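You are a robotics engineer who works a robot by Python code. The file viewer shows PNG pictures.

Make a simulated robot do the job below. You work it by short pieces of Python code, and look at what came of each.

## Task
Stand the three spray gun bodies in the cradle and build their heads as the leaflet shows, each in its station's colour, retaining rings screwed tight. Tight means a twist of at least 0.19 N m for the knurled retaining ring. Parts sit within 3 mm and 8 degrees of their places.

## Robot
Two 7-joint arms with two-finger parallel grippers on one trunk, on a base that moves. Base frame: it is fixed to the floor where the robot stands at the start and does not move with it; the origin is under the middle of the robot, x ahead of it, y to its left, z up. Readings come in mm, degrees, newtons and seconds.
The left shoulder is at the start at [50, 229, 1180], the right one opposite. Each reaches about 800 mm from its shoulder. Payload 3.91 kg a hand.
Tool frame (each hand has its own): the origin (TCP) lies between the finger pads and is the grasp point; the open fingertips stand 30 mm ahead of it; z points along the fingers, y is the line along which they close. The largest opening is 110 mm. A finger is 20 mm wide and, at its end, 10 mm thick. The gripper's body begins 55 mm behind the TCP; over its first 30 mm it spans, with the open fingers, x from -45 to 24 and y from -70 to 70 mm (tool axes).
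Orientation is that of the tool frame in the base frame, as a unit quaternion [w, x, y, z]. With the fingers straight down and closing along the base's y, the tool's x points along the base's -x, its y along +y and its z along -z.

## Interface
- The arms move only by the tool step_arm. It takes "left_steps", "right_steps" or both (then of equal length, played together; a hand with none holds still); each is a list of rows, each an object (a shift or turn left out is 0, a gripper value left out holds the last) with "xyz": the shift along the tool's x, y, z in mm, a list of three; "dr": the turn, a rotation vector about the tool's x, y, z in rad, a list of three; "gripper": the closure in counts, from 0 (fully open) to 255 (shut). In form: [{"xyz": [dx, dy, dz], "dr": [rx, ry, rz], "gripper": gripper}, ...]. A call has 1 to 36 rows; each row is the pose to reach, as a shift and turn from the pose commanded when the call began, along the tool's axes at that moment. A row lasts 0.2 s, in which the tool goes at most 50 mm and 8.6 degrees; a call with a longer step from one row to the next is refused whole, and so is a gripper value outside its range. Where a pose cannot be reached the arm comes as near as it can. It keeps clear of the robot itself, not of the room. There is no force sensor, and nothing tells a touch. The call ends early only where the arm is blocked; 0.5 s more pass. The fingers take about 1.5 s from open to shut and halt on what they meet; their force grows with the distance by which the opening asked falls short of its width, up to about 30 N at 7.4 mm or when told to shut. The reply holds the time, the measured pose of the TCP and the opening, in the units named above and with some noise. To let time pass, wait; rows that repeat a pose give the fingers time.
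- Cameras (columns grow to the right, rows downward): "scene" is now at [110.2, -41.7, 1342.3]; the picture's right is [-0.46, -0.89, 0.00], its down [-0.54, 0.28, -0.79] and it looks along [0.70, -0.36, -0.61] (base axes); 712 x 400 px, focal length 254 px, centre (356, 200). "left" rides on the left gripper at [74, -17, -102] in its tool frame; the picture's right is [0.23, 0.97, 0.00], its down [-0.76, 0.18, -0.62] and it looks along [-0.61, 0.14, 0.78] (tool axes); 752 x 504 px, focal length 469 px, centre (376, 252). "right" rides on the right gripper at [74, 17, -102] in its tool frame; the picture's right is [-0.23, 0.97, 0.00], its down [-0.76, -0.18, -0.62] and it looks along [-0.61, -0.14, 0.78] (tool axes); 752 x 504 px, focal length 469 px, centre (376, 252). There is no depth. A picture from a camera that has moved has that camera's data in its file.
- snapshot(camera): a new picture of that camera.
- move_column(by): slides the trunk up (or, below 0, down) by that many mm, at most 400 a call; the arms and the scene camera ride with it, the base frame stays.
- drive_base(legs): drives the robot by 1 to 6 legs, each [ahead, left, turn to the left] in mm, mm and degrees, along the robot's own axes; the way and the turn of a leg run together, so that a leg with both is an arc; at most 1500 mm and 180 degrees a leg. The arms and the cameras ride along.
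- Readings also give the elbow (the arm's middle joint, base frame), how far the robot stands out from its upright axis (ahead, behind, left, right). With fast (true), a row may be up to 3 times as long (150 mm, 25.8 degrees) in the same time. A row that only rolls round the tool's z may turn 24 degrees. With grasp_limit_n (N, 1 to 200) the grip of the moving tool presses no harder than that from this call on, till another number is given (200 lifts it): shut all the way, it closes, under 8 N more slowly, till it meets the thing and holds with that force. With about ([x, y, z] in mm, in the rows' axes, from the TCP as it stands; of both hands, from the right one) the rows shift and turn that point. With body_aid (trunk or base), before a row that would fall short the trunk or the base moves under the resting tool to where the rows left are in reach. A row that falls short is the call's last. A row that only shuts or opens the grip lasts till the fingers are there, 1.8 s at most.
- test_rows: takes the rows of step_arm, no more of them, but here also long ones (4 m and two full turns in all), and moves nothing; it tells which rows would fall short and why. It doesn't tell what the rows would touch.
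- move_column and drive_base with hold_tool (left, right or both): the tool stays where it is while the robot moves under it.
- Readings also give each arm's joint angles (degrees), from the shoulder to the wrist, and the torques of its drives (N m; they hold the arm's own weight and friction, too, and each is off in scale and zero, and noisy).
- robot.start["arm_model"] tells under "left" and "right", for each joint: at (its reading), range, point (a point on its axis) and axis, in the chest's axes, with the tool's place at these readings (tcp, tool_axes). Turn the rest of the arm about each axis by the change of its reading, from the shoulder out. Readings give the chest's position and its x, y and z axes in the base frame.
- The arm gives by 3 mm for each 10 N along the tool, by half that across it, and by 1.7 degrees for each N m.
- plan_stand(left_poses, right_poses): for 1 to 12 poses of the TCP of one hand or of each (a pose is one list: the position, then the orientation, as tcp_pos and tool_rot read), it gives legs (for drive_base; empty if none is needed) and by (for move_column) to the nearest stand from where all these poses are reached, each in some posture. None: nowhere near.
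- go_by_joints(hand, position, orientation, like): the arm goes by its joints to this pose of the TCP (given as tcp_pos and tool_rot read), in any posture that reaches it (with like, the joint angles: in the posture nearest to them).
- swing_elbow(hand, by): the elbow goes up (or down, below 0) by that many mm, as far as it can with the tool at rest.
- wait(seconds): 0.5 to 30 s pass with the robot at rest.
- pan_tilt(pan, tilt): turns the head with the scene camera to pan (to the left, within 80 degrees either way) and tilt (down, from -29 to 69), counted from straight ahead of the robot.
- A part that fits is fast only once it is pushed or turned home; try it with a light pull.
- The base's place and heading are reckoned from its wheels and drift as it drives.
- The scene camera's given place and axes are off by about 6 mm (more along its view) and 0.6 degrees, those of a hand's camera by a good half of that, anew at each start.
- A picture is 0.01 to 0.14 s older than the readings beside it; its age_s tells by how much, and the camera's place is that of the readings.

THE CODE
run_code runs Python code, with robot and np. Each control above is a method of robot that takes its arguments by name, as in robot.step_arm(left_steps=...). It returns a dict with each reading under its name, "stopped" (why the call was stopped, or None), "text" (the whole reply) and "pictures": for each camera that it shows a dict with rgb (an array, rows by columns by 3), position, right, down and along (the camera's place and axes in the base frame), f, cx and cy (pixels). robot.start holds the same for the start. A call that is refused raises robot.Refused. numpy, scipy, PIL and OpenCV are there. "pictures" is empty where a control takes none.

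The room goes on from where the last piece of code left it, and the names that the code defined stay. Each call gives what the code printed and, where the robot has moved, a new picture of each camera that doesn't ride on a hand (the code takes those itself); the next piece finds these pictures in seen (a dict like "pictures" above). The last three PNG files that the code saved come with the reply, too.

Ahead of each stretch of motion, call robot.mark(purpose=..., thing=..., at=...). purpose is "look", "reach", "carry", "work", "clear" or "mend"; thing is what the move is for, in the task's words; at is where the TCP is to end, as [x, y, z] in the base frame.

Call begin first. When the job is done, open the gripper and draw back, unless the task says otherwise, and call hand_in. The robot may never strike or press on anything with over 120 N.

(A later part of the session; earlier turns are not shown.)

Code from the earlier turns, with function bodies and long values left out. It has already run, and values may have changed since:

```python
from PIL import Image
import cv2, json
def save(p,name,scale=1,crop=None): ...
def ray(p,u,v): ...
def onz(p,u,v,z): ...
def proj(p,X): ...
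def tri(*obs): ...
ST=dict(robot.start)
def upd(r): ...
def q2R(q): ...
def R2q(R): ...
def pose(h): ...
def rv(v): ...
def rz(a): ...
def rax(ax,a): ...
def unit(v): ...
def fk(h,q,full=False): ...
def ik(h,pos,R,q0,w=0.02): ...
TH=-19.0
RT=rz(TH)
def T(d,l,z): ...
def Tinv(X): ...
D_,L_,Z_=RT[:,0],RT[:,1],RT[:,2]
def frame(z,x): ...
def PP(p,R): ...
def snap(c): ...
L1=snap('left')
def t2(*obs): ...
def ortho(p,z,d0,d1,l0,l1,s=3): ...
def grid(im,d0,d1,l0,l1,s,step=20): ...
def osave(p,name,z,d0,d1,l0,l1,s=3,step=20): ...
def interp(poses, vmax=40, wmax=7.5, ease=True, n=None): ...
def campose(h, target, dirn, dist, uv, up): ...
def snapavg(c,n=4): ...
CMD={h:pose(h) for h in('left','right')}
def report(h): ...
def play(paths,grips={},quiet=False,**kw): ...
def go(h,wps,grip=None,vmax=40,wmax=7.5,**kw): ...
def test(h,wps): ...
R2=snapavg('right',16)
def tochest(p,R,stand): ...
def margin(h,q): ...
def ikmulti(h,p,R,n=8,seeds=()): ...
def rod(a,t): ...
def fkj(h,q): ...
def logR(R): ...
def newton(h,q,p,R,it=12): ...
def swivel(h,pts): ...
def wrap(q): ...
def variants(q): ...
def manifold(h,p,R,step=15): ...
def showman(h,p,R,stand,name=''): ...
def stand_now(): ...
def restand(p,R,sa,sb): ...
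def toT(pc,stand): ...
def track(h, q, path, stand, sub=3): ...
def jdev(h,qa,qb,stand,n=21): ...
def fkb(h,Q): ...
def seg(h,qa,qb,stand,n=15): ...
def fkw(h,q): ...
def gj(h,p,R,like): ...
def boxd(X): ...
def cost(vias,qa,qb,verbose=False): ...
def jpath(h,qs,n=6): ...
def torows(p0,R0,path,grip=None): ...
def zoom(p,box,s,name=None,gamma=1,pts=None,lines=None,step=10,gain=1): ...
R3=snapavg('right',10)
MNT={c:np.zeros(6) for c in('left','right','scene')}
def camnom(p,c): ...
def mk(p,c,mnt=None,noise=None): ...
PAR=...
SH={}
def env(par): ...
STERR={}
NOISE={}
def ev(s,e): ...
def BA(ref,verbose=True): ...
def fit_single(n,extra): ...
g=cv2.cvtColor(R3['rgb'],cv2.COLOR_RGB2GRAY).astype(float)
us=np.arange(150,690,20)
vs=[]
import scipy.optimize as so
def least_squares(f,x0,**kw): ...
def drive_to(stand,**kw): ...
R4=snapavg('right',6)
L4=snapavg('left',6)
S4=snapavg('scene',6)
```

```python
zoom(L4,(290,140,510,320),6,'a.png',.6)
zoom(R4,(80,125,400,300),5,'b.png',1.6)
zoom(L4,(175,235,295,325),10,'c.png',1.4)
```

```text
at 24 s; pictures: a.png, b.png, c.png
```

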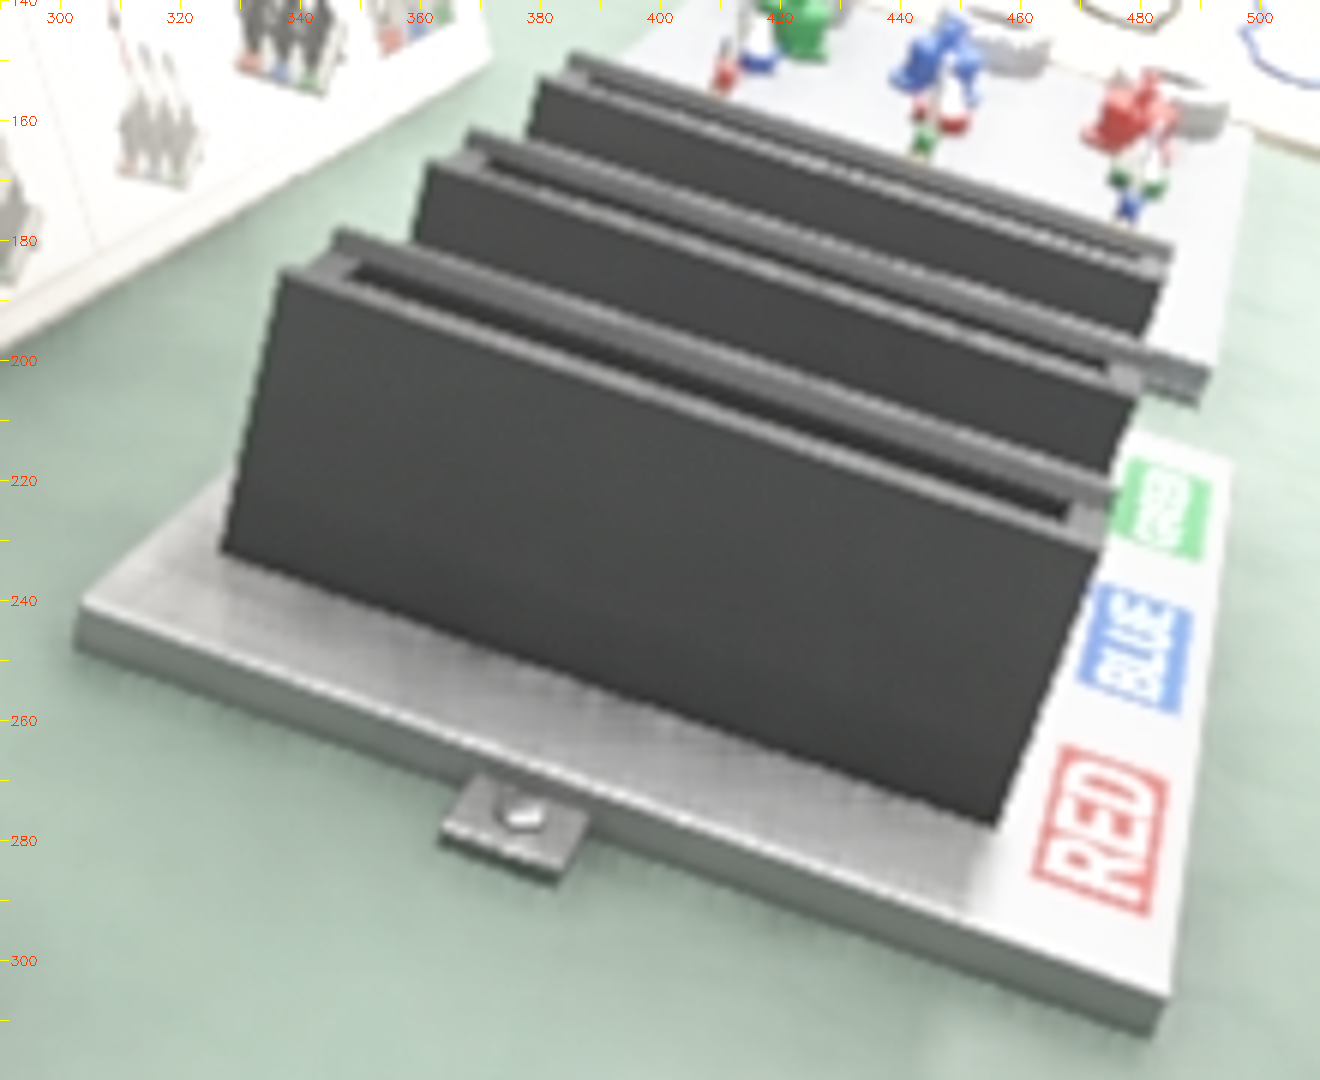

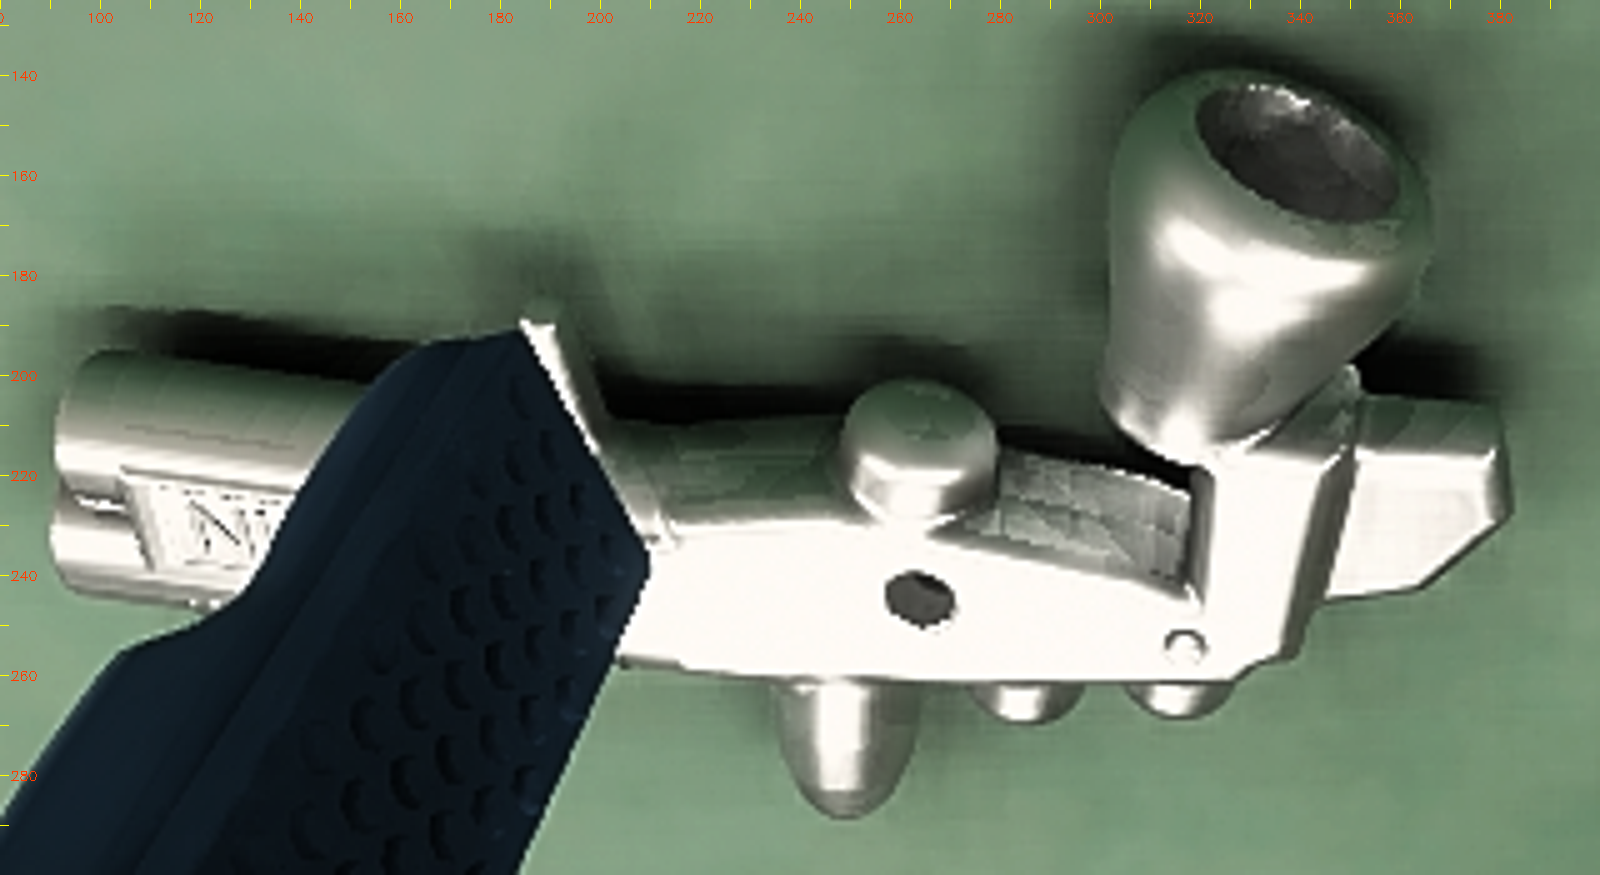

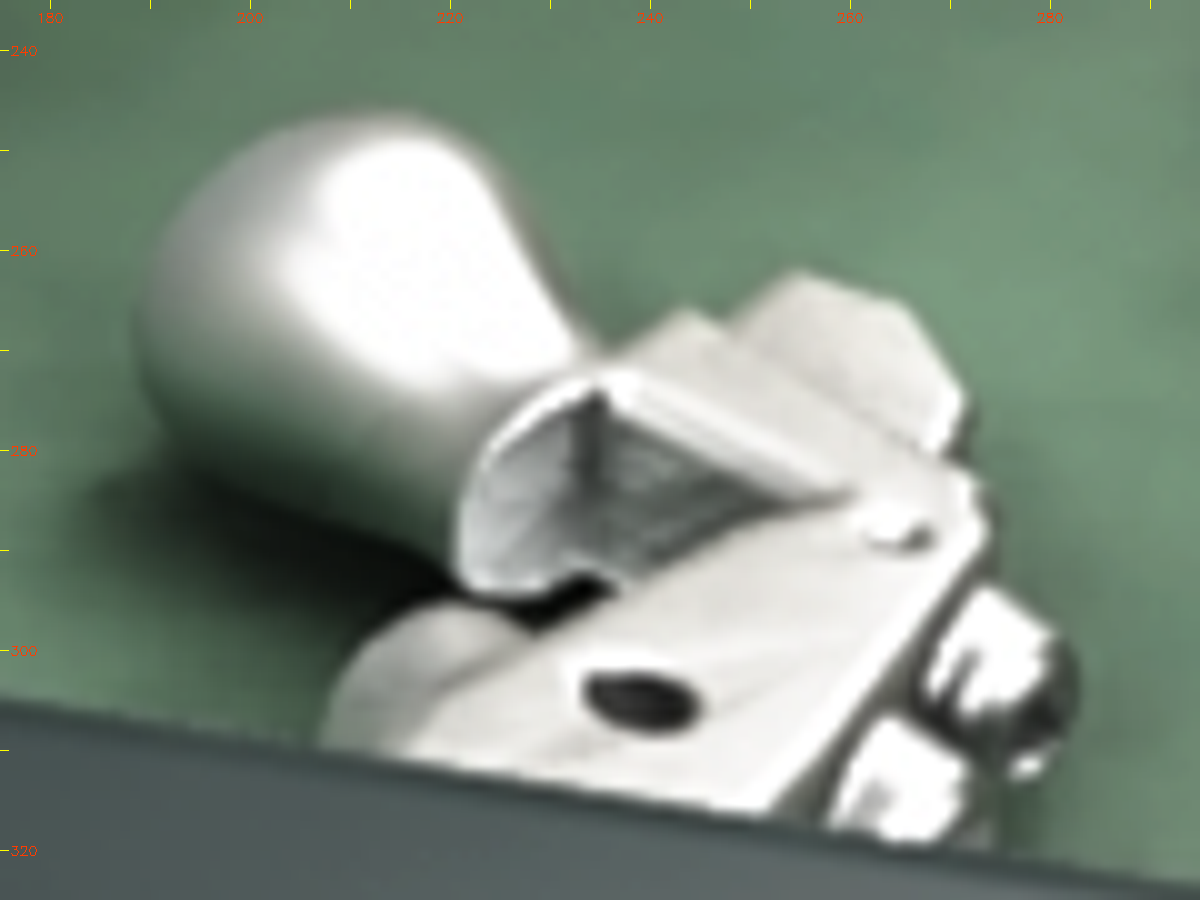

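```python
zoom(L1,(225,125,470,310),6,'a.png',2)
zoom(R4,(440,100,752,335),4,'b.png',.7)
zoom(S4,(250,190,610,400),4.5,'c.png',.8)
```

```text
at 24 s; pictures: a.png, b.png, c.png
```

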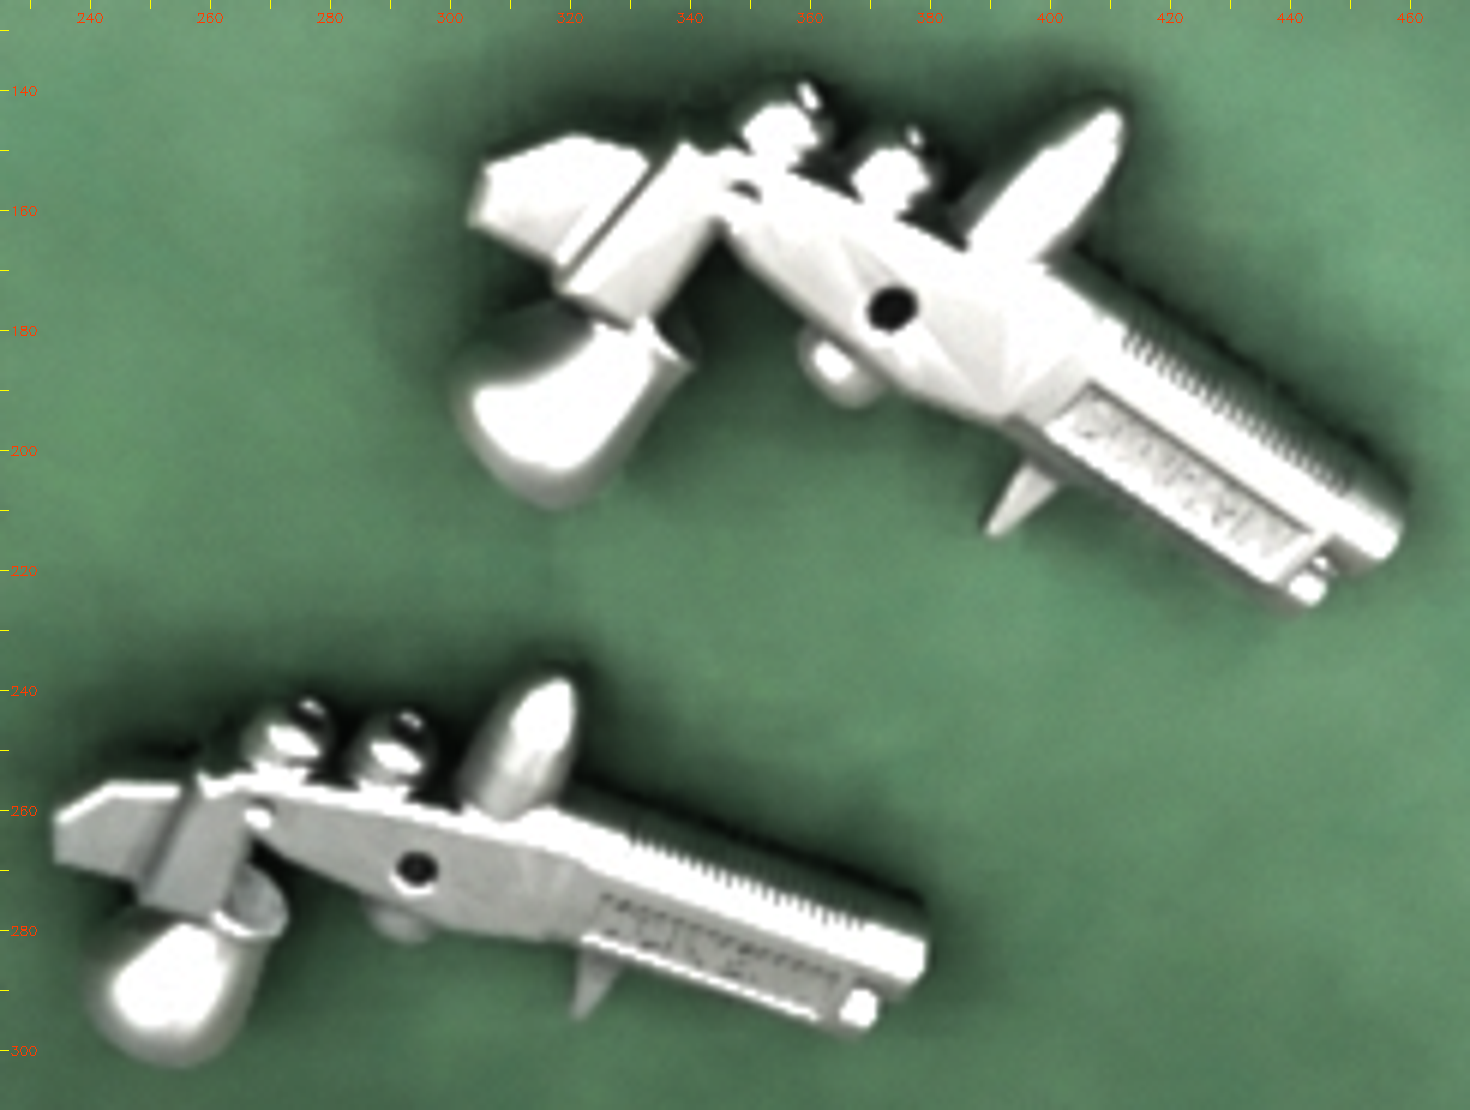

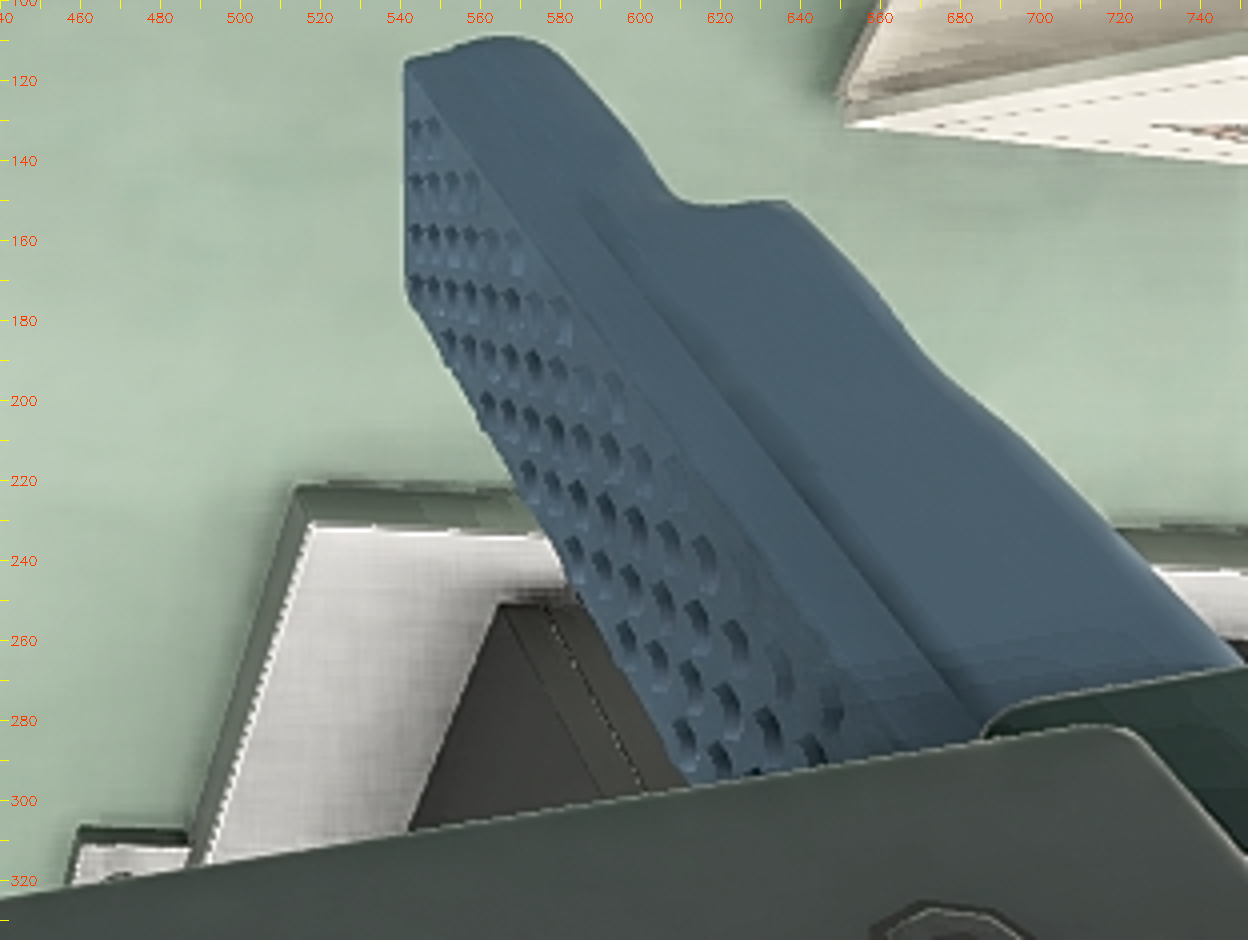

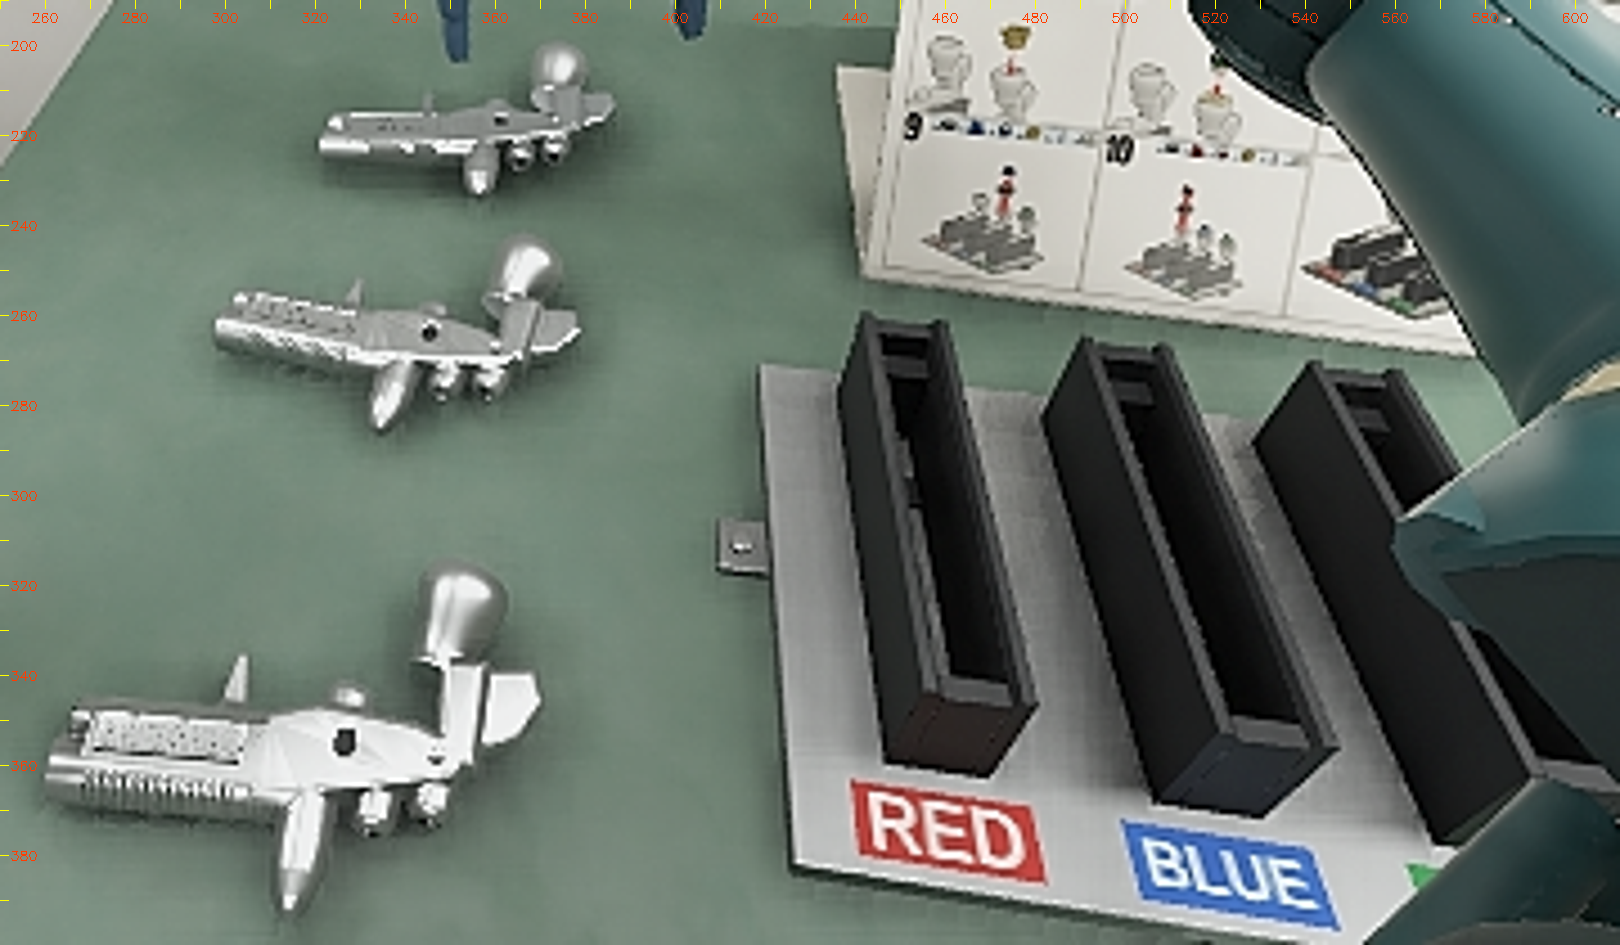

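```python
GF=dict(hole=(38,-60,10),pin=(2,-60,10),hk1=(-35,-35,3),hk2=(-38,-44,3),hk3=(-30,-60,3),neck=(-15,-35,10),trig=(85,-48,3),spur=(35,-122,0))
for k,v in GF.items():
    for a,x in zip('hbn',v): PAR[k+a]=x
PAR.update(g1d=700,g1l=160,g1y=-10,g2d=895,g2l=150,g2y=-18,g3d=1060,g3l=145,g3y=-4,gz=870,Pt=10,lfd=905,lfl=-25,lfz=852)
def gunR(yaw,roll=0,pitch=0):
    # columns: H, B, -N  (right-handed: H x B = -N); features use (h,b,n)
    M=RT@rz(yaw)@rax([1,0,0],roll)@rax([0,1,0],pitch);return np.stack([M[:,1],M[:,0],M[:,2]],1)
_env=env
def env(par):
    e=_env(par)
    def G(i,f):
        v=np.array([par[f+a] for a in 'hbn']) if isinstance(f,str) else np.array(f,float)
        return T(par['g%dd'%i],par['g%dl'%i],par['gz'])+gunR(par['g%dy'%i])@v
    e['G']=G;return e
def g(i,**kw): return [("G(%d,'%s')"%(i,k),v[0],v[1],.6) for k,v in kw.items()]
SH['L1'][3].extend(g(2,hole=(373.7,176.2),pin=(348.7,157.5),hk1=(303.7,162),hk2=(306.2,152.8),hk3=(320.8,147.5),neck=(317.8,173.2),trig=(390,213.8),spur=(410.8,142.2))+g(3,hole=(294.5,270),pin=(268,261.2),hk1=(234.2,268.3),hk2=(234.2,261.7),hk3=(243.3,255.8),neck=(248,275),trig=(321.3,294.7))+g(1,hole=(487,11),trig=(508,67.5)))
SH['R4']=(R4,'right',2,[('C(Pf,Pw,0)',517.8,230.5),('C(Pf,Pw,-Pt)',514,221.5,1),('C(0,P+Wo,0)',564.5,251),('T(lfd,lfl,lfz)',651.3,131.5,1),('G(2,(0,0,0))',339.6,155.6,.6)]+g(2,hole=(264,244.6),pin=(316.8,254.6),hk1=(378.4,215.4),hk2=(382.4,228),hk3=(364,242.6),neck=(347.6,215.4),trig=(187,189)))
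SH['L4']=(L4,'left',2,[('C(0,P+Wo,Hh)',336.7,185.2),('C(-Ln,P+Wo,Hh)',473.5,232),('C(0,P+Wo,0)',326.5,231.8),('C(-Ln,P+Wo,0)',456.3,278.3),('C(0,P-Wo,Hh)',346.2,178),('C(0,Wo,Hh)',361.3,167),('C(0,-Wo,Hh)',368.3,161.5),('C(-Ln,Wo,Hh)',479.7,206.3),('C(0,-P+Wo,Hh)',380.2,153),('C(0,-P-Wo,Hh)',385.3,148.7),('C(-Ln,-P-Wo,Hh)',485.5,180.7),('C(Pf,Pw,0)',303.5,240.2),('C(Pn,Pw,0)',484.8,306),('C(Pn,-Pw,0)',495.5,217.2),('C(Pf,Pw,-Pt)',302.3,248.3),('C(Pn,Pw,-Pt)',482,313.3),('C(Lf,P-Lw,0)',466.8,263.8),('C(Lnn,P-Lw,0)',484.8,268.3),('C(Lnn,P+Lw,0)',481.5,292.8),('C(Lf,P+Lw,0)',462,286.3),('T(lfd,lfl,lfz)',270,208.5,1)]+g(2,hole=(239,305.2),pin=(264.5,287),hk1=(255,262.2),hk2=(265.2,265.3),hk3=(271.3,274.8),neck=(244,266.1)))
SH['S4']=(S4,'scene',2,[('C(Pf,Pw,0)',418.7,271.1),('C(Pn,Pw,0)',426,381.3),('C(-Ln,P+Wo,0)',446.7,360),('C(-Ln,P-Wo,0)',469.8,362.9),('C(-Ln,P-Wo,Hh)',481.1,346.7),('C(0,P+Wo,Hh)',441.6,259.3),('C(0,P-Wo,Hh)',460.2,261.1),('C(-Ln,Wo,0)',506.2,368.4),('C(-Ln,-Wo,0)',530.7,371.8),('C(-Ln,-Wo,Hh)',548,356.2),('C(0,Wo,Hh)',490.7,264.9),('C(0,-Wo,Hh)',510,266.7),('C(0,-P+Wo,Hh)',541.6,270.2),('C(Lf,P+Lw,0)',439.1,363.3),('C(Lnn,P+Lw,0)',440.4,379.1),('C(Lnn,P-Lw,0)',482.7,386.9),('C(Lf,P-Lw,0)',478.4,369.1),('T(lfd,lfl,lfz)',441.6,251.1,1)]+g(1,hole=(326.7,354.7),pin=(347.1,357.8),hk1=(367.8,339.6),hk2=(370.2,345.6),hk3=(364.4,354.4),neck=(357.6,337.3),trig=(304,335.6),spur=(314.2,393))+g(2,hole=(345.6,263.8),spur=(334.4,286))+g(3,hole=(361.3,216.4)))
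BA(2)
```

```text
{'d0': (825.47, 0.64), 'l0': (-115.61, 0.56), 'z0': (862.21, 0.62), 'yaw': (0.26, 0.14), 'P': (95.17, 0.2), 'Wo': (18.66, 0.06), 'Ln': (163.45, 0.34), 'Hh': (61.19, 0.2), 'Wi': (11.22, 0.07), 'He': (57.27, 0.33), 'Te': (7.59, 0.18), 'Pw': (149.35, 0.32), 'Pf': (13.57, 0.15), 'Pn': (-200.39, 0.42), 'r1f': (-9.42, 0.42), 'r1n': (-20.88, 0.22), 'r1h': (45.53, 0.43), 'r2f': (-45.2, 0.44), 'r2n': (-55.17, 0.29), 'r2h': (6.26, 0.47), 'r3f': (-138.04, 0.43), 'r3n': (-154.27, 0.63), 'r3h': (7.51, 0.42), 'Lw': (31.92, 0.12), 'Lf': (-171.28, 0.37), 'Lnn': (-194.83, 0.39), 'tra': (-189.83, 0.49), 'trb': (-220.03, 0.48), 'trf': (30.03, 0.79), 'trh': (3.23, 0.56), 'holeh': (32.07, 29.83), 'holeb': (-70.0, 19.42), 'holen': (7.78, 29.15), 'pinh': (-2.07, 28.84), 'pinb': (-67.67, 14.73), 'pinn': (9.2, 29.15), 'hk1h': (-32.2, 12.87), 'hk1b': (-30.07, 20.7), 'hk1n': (5.27, 29.15), 'hk2h': (-37.09, 16.71), 'hk2b': (-39.15, 22.22), 'hk2n': (4.32, 29.15), 'hk3h': (-29.61, 22.97), 'hk3b': (-53.88, 19.93), 'hk3n': (3.61, 29.15), 'neckh': (-13.66, 13.91), 'neckb': (-32.54, 16.09), 'neckn': (9.37, 29.15), 'trigh': (82.5, 19.57), 'trigb': (-45.87, 37.3), 'trign': (2.12, 29.16), 'spurh': (38.06, 51.37), 'spurb': (-120.5, 21.23), 'spurn': (-8.51, 29.37), 'g1d': (703.56, 14.75), 'g1l': (160.88, 1.34), 'g1y': (-3.66, 24.46), 'g2d': (886.55, 14.73), 'g2l': (151.85, 1.37), 'g2y': (-12.39, 24.46), 'g3d': (1059.98, 14.69), 'g3l': (150.57, 2.03), 'g3y': (-0.63, 24.47), 'gz': (865.27, 29.15), 'Pt': (11.51, 0.41), 'lfd': (910.24, 0.8), 'lfl': (-26.63, 1.12), 'lfz': (856.91, 1.44)}
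left [-1.73  2.25  3.19  0.34 -0.14  0.04] [1.02 0.69 0.89 0.08 0.09 0.08]
right [ 3.83  0.64  1.16  0.25  0.34 -0.05] [0.58 0.69 0.59 0.09 0.09 0.09]
scene [ 0.37 -2.43 12.92  0.36  0.09  0.16] [1.69 1.68 1.54 0.18 0.18 0.15]
L1 rms 0.55 worst C(r1n,P-Wi,0) [1.38 0.22] noise [ 0.08  0.   -0.03  0.02 -0.04  0.  ]
R1 rms 0.33 worst C(Pf,-Pw,0) [0.22 0.44] noise [-0.05 -0.   -0.03 -0.03  0.03  0.  ]
R3 rms 0.53 worst C(Pf,-Pw,0) [1.18 0.16] noise [-0.02 -0.07 -0.05 -0.05  0.    0.01]
L3 rms 0.47 worst C(0,Wo,Hh) [-0.88  0.09] noise [ 0.01  0.07 -0.04 -0.01  0.02  0.02]
S3 rms 0.74 worst C(r2n,P+Wi,0) [-1.8  -0.18] noise [-0.15  0.08  0.53 -0.03 -0.01  0.03]
R4 rms 0.50 worst C(Pf,Pw,0) [0.29 1.08] noise [-0.07  0.03  0.08  0.    0.02  0.  ]
L4 rms 0.67 worst C(Pn,Pw,0) [ 0.39 -1.42] noise [ 0.04 -0.02  0.06 -0.06 -0.01  0.02]
S4 rms 0.45 worst C(Lnn,P+Lw,0) [0.3  0.74] noise [ 0.38 -0.1  -0.51  0.03 -0.03 -0.06]
{1: array([-0.49, -1.92, -0.13]), 2: array([0., 0., 0.])}
at 24 s; pictures: none, as the robot has not moved
```

```python
def shot(n):
    p,c,s,obs=SH[n];q=mk(p,c,MNT[c],NOISE.get(n));se=STERR.get(s,np.zeros(3));pv=T(800,-118,0);Rm=rz(-se[2])
    q['position']=Rm@(q['position']-pv-[se[0],se[1],0])+pv
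    for k in('right','down','along'): q[k]=Rm@q[k]
    return q
def zc(pts,org,s): return np.array(pts,float)/s+org
def lathe_res(q,uv,o,ax,bs,rs):
    out=[]
    for u,v in uv:
        c,d=ray(q,u,v);t=((o-c)@d)+np.linspace(-60,60,1201);X=c+np.outer(t,d)-o;b=X@ax;rr=np.linalg.norm(X-np.outer(b,ax),axis=1)
        D=np.sqrt((b[:,None]-bs)**2+(rr[:,None]-rs)**2).min(1) if False else None
        ri=np.interp(b,bs,rs);sl=np.interp(b,bs[1:],np.diff(rs)/np.diff(bs));dd=(rr-ri)/np.sqrt(1+sl**2)
        dd=np.where(b>bs[-1],np.hypot(b-bs[-1],np.maximum(rr-rs[-1],0)),dd);dd=np.where(b<bs[0],np.hypot(b-bs[0],np.maximum(rr-rs[0],0)),dd)
        out.append(dd.min())
    return np.array(out)
def circ_res(q,uv,o,ax,r):
    out=[]
    for u,v in uv:
        c,d=ray(q,u,v);X=c+d*((o-c)@ax)/(d@ax);w=X-o;out.append((np.linalg.norm(w)-r)*np.linalg.norm(unit(w)-d*(unit(w)@d)))
    return np.array(out)
def headprof(Rm,bm,c,k,s=4):
    bs=np.r_[np.linspace(-35,-bm,20)[:-1],-bm+bm*np.sin(np.linspace(0,np.pi/2*.97,15))]
    rs=np.where(bs>-bm,Rm-c*(1-np.sqrt(np.maximum(1-((bs+bm)/bm)**2,0))),Rm-k*(np.sqrt((bs+bm)**2+s*s)-s));return bs,rs
sil=[('R4',zc([(1100,390),(1106,300),(1110,200),(1125,125),(1170,82),(1230,68),(1300,80),(1380,135),(1425,200),(1432,250),(1410,305),(1360,355)],(80,125),5)),
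('L4',zc([(580,335),(530,245),(490,170),(440,125),(380,113),(290,130),(210,185),(150,265),(135,330),(160,410),(230,480),(330,525),(440,575)],(175,235),10)),
('L1',zc([(690,372),(650,420),(610,480),(555,507),(490,478),(455,410),(480,345),(545,305)],(225,125),6))]
rim=zc([(1197,115),(1215,90),(1260,84),(1320,100),(1375,145),(1400,195),(1375,218),(1320,215),(1260,192),(1215,155)],(80,125),5)
Q={n:shot(n) for n in SH}
def f(x):
    o=T(*x[:3]);ax=RT@rz(x[3])@np.array([np.cos(np.radians(x[4])),0,np.sin(np.radians(x[4]))]);bs,rs=headprof(*x[5:9])
    return np.concatenate([lathe_res(Q[n],uv,o,ax,bs,rs) for n,uv in sil]+[circ_res(Q['R4'],rim,o,ax,x[9])])
s=so.least_squares(f,[888,152,868,-12,3,17,8,5,.25,11],diff_step=1e-4,x_scale='jac');print(s.x,np.sqrt(np.diag(np.linalg.pinv(s.jac.T@s.jac)))*s.fun.std());print(s.fun)
HX=s.x
e=env(PAR)
for k in GF: print(k,Tinv(e['G'](2,k)))
Image.fromarray(np.vstack([grid(ortho(Q['L1'],866,750,920,100,340,5),750,920,100,340,5,10),grid(ortho(Q['S4'],866,570,720,100,340,5),570,720,100,340,5,10)])).save('a.png')
```

```text
[888.22 153.25 867.47 -13.2    2.57 -12.08   0.08  40.36  -0.83  12.47] [ 0.16  0.05  0.15  0.08  0.06 15.55  0.13 55.87  0.51  0.27]
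[ 0.19  0.14  0.11  0.11  0.07  0.04  0.1   0.12  0.08  0.08  0.22  0.1  -0.58  0.24  0.1   0.11  0.14  0.09  0.25  0.07  0.06  0.21  0.09  0.1   0.12  0.55
  0.16  0.03  0.11  0.08  0.08  0.1   0.22 -1.85  0.01  0.65  0.59 -0.27  1.68  2.03  0.52 -0.67 -2.42]
hole [825.06 198.2  873.05]
pin [820.02 164.35 874.47]
hk1 [850.27 126.86 870.53]
hk2 [840.36 124.03 869.59]
hk3 [827.57 134.5  868.88]
neck [851.84 145.49 874.64]
trig [859.45 242.28 867.39]
spur [777.03 214.89 856.76]
at 24 s; pictures: a.png
```

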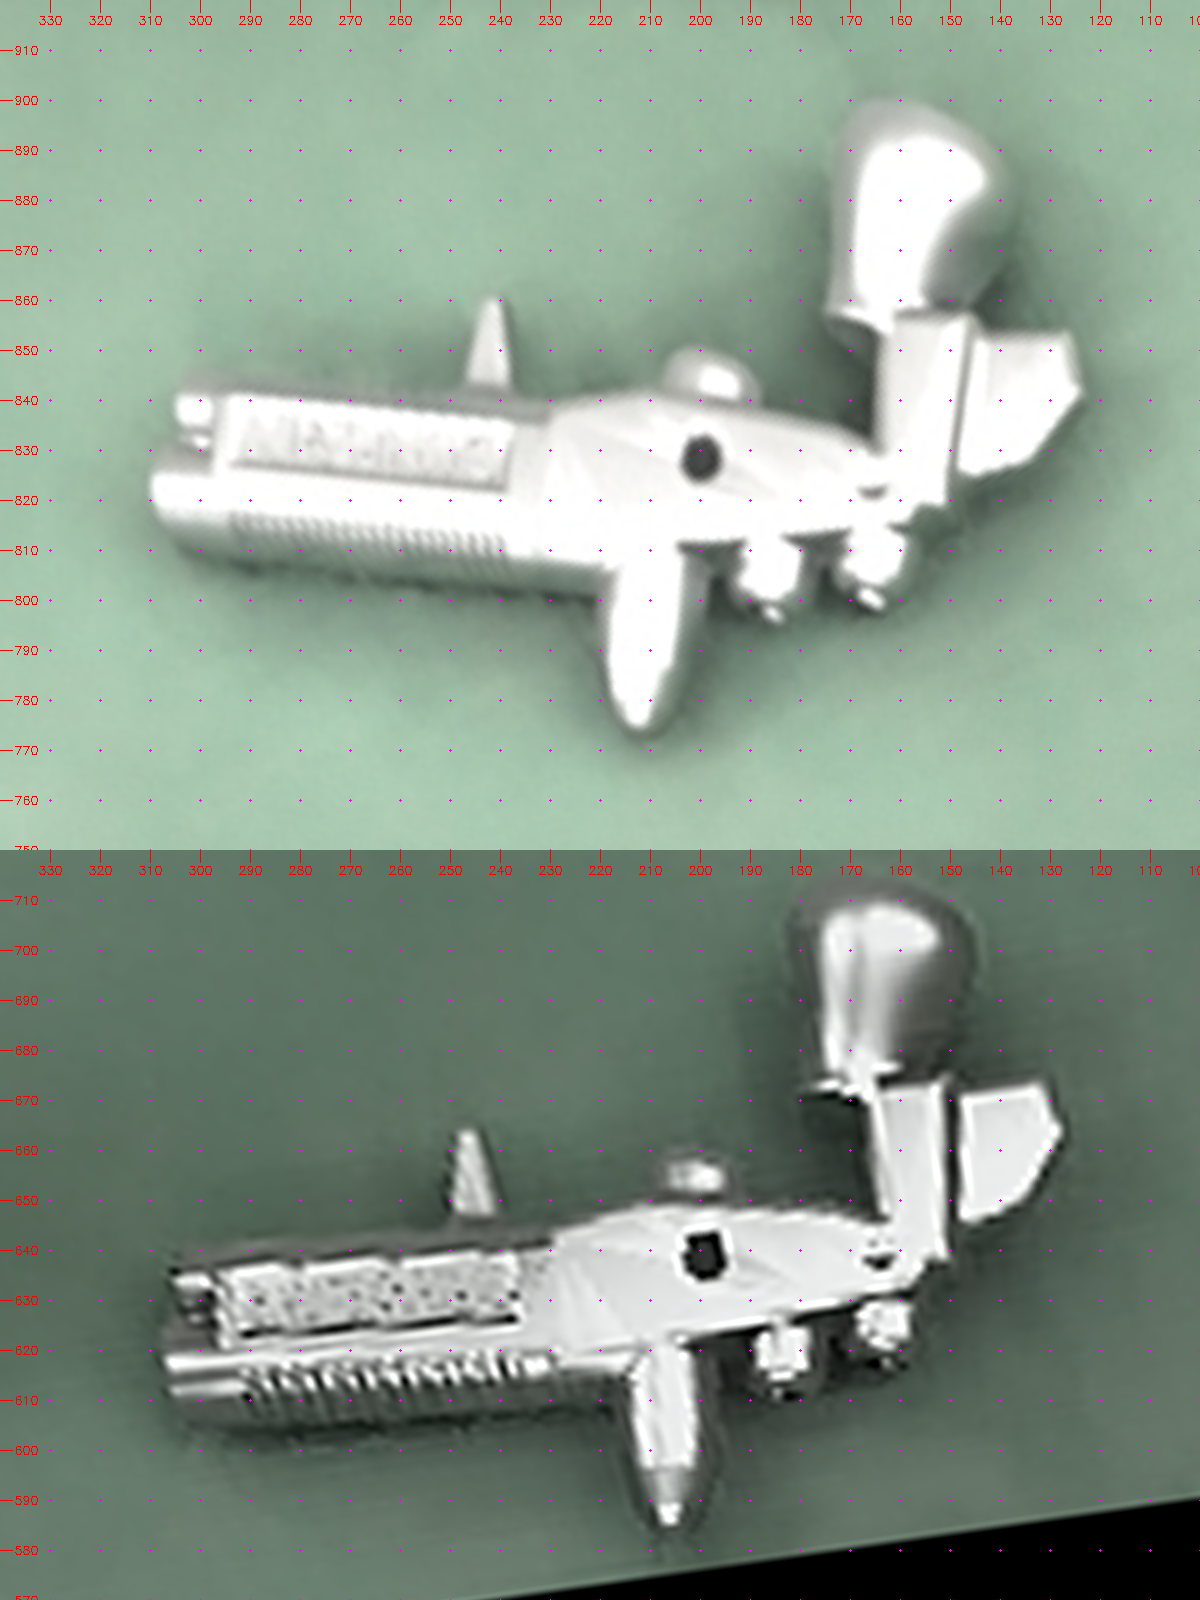

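```python
for y0 in(-12,-20):
    s=so.least_squares(f,[888,152,868,y0,3,17,8,5,.25,11],bounds=([880,140,860,-30,-10,14,3,1,.05,8],[900,165,875,0,15,20,14,8,.5,14]),diff_step=1e-5,x_scale=[1,1,1,1,1,1,1,1,.03,1]);print(s.x,s.fun.std());print(s.fun)
HX=s.x
def lathe_lines(q,o,ax,bs,rs,n=40):
    u=unit(np.cross(ax,[0.1,0.2,1]));v=np.cross(ax,u);t=np.linspace(0,2*np.pi,n)
    return [proj(q,o+ax*b+r*(np.outer(np.cos(t),u)+np.outer(np.sin(t),v))) for b,r in zip(bs,rs)]
x=HX;o=T(*x[:3]);ax=RT@rz(x[3])@np.array([np.cos(np.radians(x[4])),0,np.sin(np.radians(x[4]))]);bs,rs=headprof(*x[5:9])
zoom(R4,(280,125,400,235),9,'a.png',1.2,lines=lathe_lines(Q['R4'],o,ax,np.r_[bs[::5],0],np.r_[rs[::5],x[9]]))
# leaflet: rectify on its plane
q=mk(R2,'right');n=T(-.875,0,.485);o0=T(910,-26,857)
up=T(.485,0,.875);yy,xx=np.meshgrid(np.arange(125,20,-.1),np.arange(310,430,.1),indexing='ij')
X=o0+xx[...,None]*(-L_)+yy[...,None]*up;uv=(proj(q,X)-.5).astype(np.float32)
Image.fromarray(cv2.remap(R2['rgb'],uv[...,0],uv[...,1],cv2.INTER_CUBIC)).save('b.png')
```

```text
[888.03 153.58 867.5  -13.22   3.36  17.4    3.01   7.56   0.16  12.38] 1.0943499395464023
[ 1.45  0.73  0.91  0.35  0.26  0.5   0.49  0.12  0.45  0.61  0.84  0.93 -3.54 -0.7   0.73  0.82  0.31  0.45  0.58  0.57  0.28 -0.46  0.43  0.41  0.56  1.16
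  0.56  0.77  0.34  0.82  0.19 -1.05 -2.06 -1.94  0.08  0.74  0.77  0.17  1.99  2.    0.23 -1.03 -2.9 ]
[887.97 152.27 867.98 -20.87   4.15  18.01   8.36   2.58   0.29  12.21] 0.7796574492971852
[ 1.34 -0.49 -0.11  0.55 -0.28 -0.28  0.26 -0.29  0.28  1.25  1.89  1.46 -1.15 -0.91  0.38  1.12  0.45  0.28  0.13  0.2   0.04 -0.26 -0.17 -0.2   0.36  0.26
 -0.62  0.54  0.32  1.57  0.19 -2.18 -0.79 -0.57 -0.19  0.34  0.76  0.56  1.02  0.19 -0.68 -0.59 -0.81]
at 24 s; pictures: a.png, b.png
```

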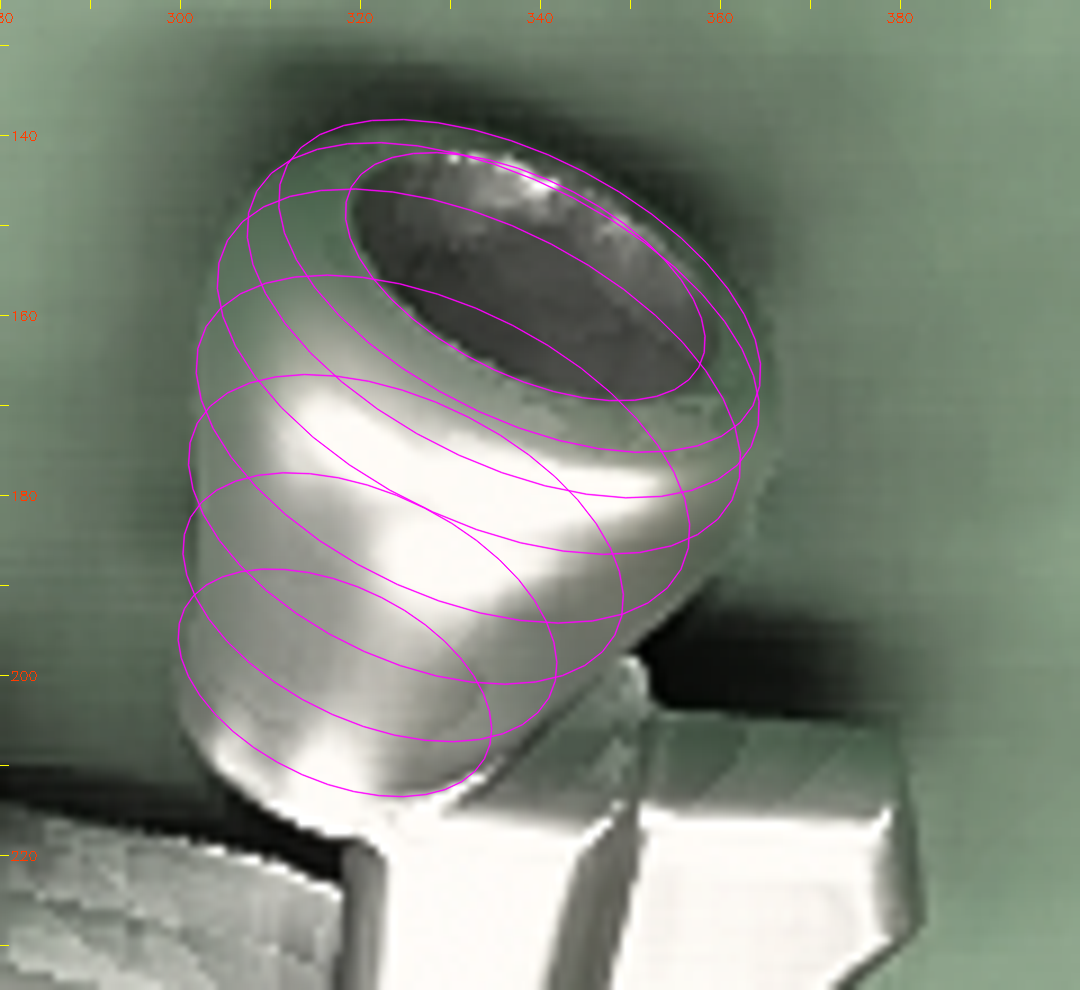

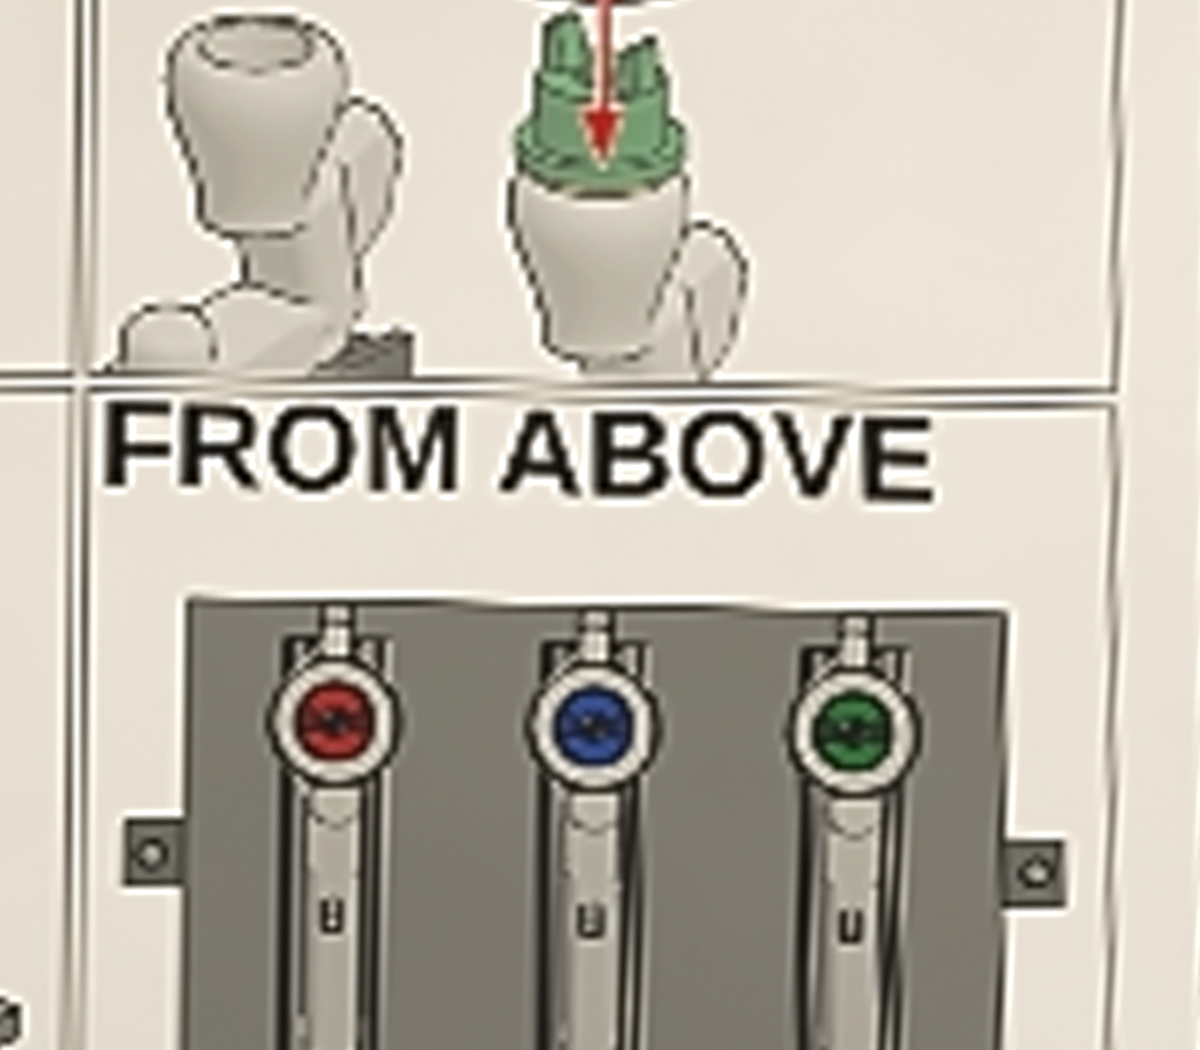

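```python
def cnt(w): return int(round(np.clip(255*(1-w/110),0,255)))
e=env(PAR)
O2=T(888,152.4,868.3)
OFF=gunR(PAR['g2y']).T@(O2-e['G'](2,(0,0,0)));DY=-21-PAR['g2y']
def gunpose(i):
    e=env(PAR);o=e['G'](i,OFF);M=RT@rz(PAR['g%dy'%i]+DY)
    B=unit(M@[1,0,.084]);H=M@[0,1,.025];H=unit(H-B*(H@B));return o,np.stack([B,H,np.cross(B,H)],1)   # columns B,H,N
o2,G2=gunpose(2)
GM={k:G2.T@(e['G'](2,k)-o2) for k in GF};GM['bore']=np.zeros(3);print(GM)
TILT=8
GR=rax([0,1,0],TILT)@np.diag([1,-1,-1.])   # tool axes in the gun frame
print(GR)
GP=np.array([-10,0,0])-GR[:,2]*16
def grasp(i):
    o,G=gunpose(i);return o+G@GP,G@GR
pg,Rg=grasp(3);print(Tinv(pg),RT.T@Rg,[Tinv(pg+Rg@[x,y,30]) for x in(-10,10) for y in(-35,35)])
ph=pg-Rg[:,2]*55
print(test('right',[(ph,Rg),(pg,Rg)]))
robot.mark(purpose='reach',thing='spray gun body',at=pg.tolist())
r=go('right',[(ph+[0,0,15]-D_*25,Rg),(ph,Rg)],cnt(64))
R5=snapavg('right',6);q=mk(R5,'right');o,G=gunpose(3)
zoom(R5,(100,100,660,370),3,'a.png',1.3,pts=proj(q,[o+G@v for v in GM.values()]),step=20)
```

```text
{'hole': array([-74.51,  20.47,  10.52]), 'pin': array([-67.  , -12.9 ,  12.15]), 'hk1': array([-25.79, -37.24,   5.34]), 'hk2': array([-34.08, -43.44,   5.24]), 'hk3': array([-49.78, -38.23,   5.72]), 'neck': array([-30.64, -19.18,   9.42]), 'trig': array([-58.73,  73.75,   2.18]), 'spur': array([-126.52,   18.54,   -1.42]), 'bore': array([0., 0., 0.])}
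[[ 0.99  0.   -0.14]
 [ 0.   -1.    0.  ]
 [-0.14  0.   -0.99]]
[1052.27  152.47  883.43] [[ 0.99 -0.16 -0.05]
 [-0.16 -0.99  0.03]
 [-0.06 -0.02 -1.  ]] [array([1046.42,  189.59,  854.92]), array([1035.33,  120.49,  853.18]), array([1066.14,  186.45,  853.8 ]), array([1055.05,  117.36,  852.06])]
every row is in reach
right t=25.3 T [1054.67  151.1   938.2 ] meas-cmd [-0.42  0.46 -0.13] [-0.2  -0.14 -0.04] w 63.8 q [76.4, 31.0, -63.0, 36.7, -109.6, 93.3, 47.6] tq [15.73, 2.83, 3.16, 1.24, -0.11, -0.11, 0.23] elb [ 818.03  -25.99 1122.5 ] chest 1179.4
at 25 s; pictures: scene, a.png
```

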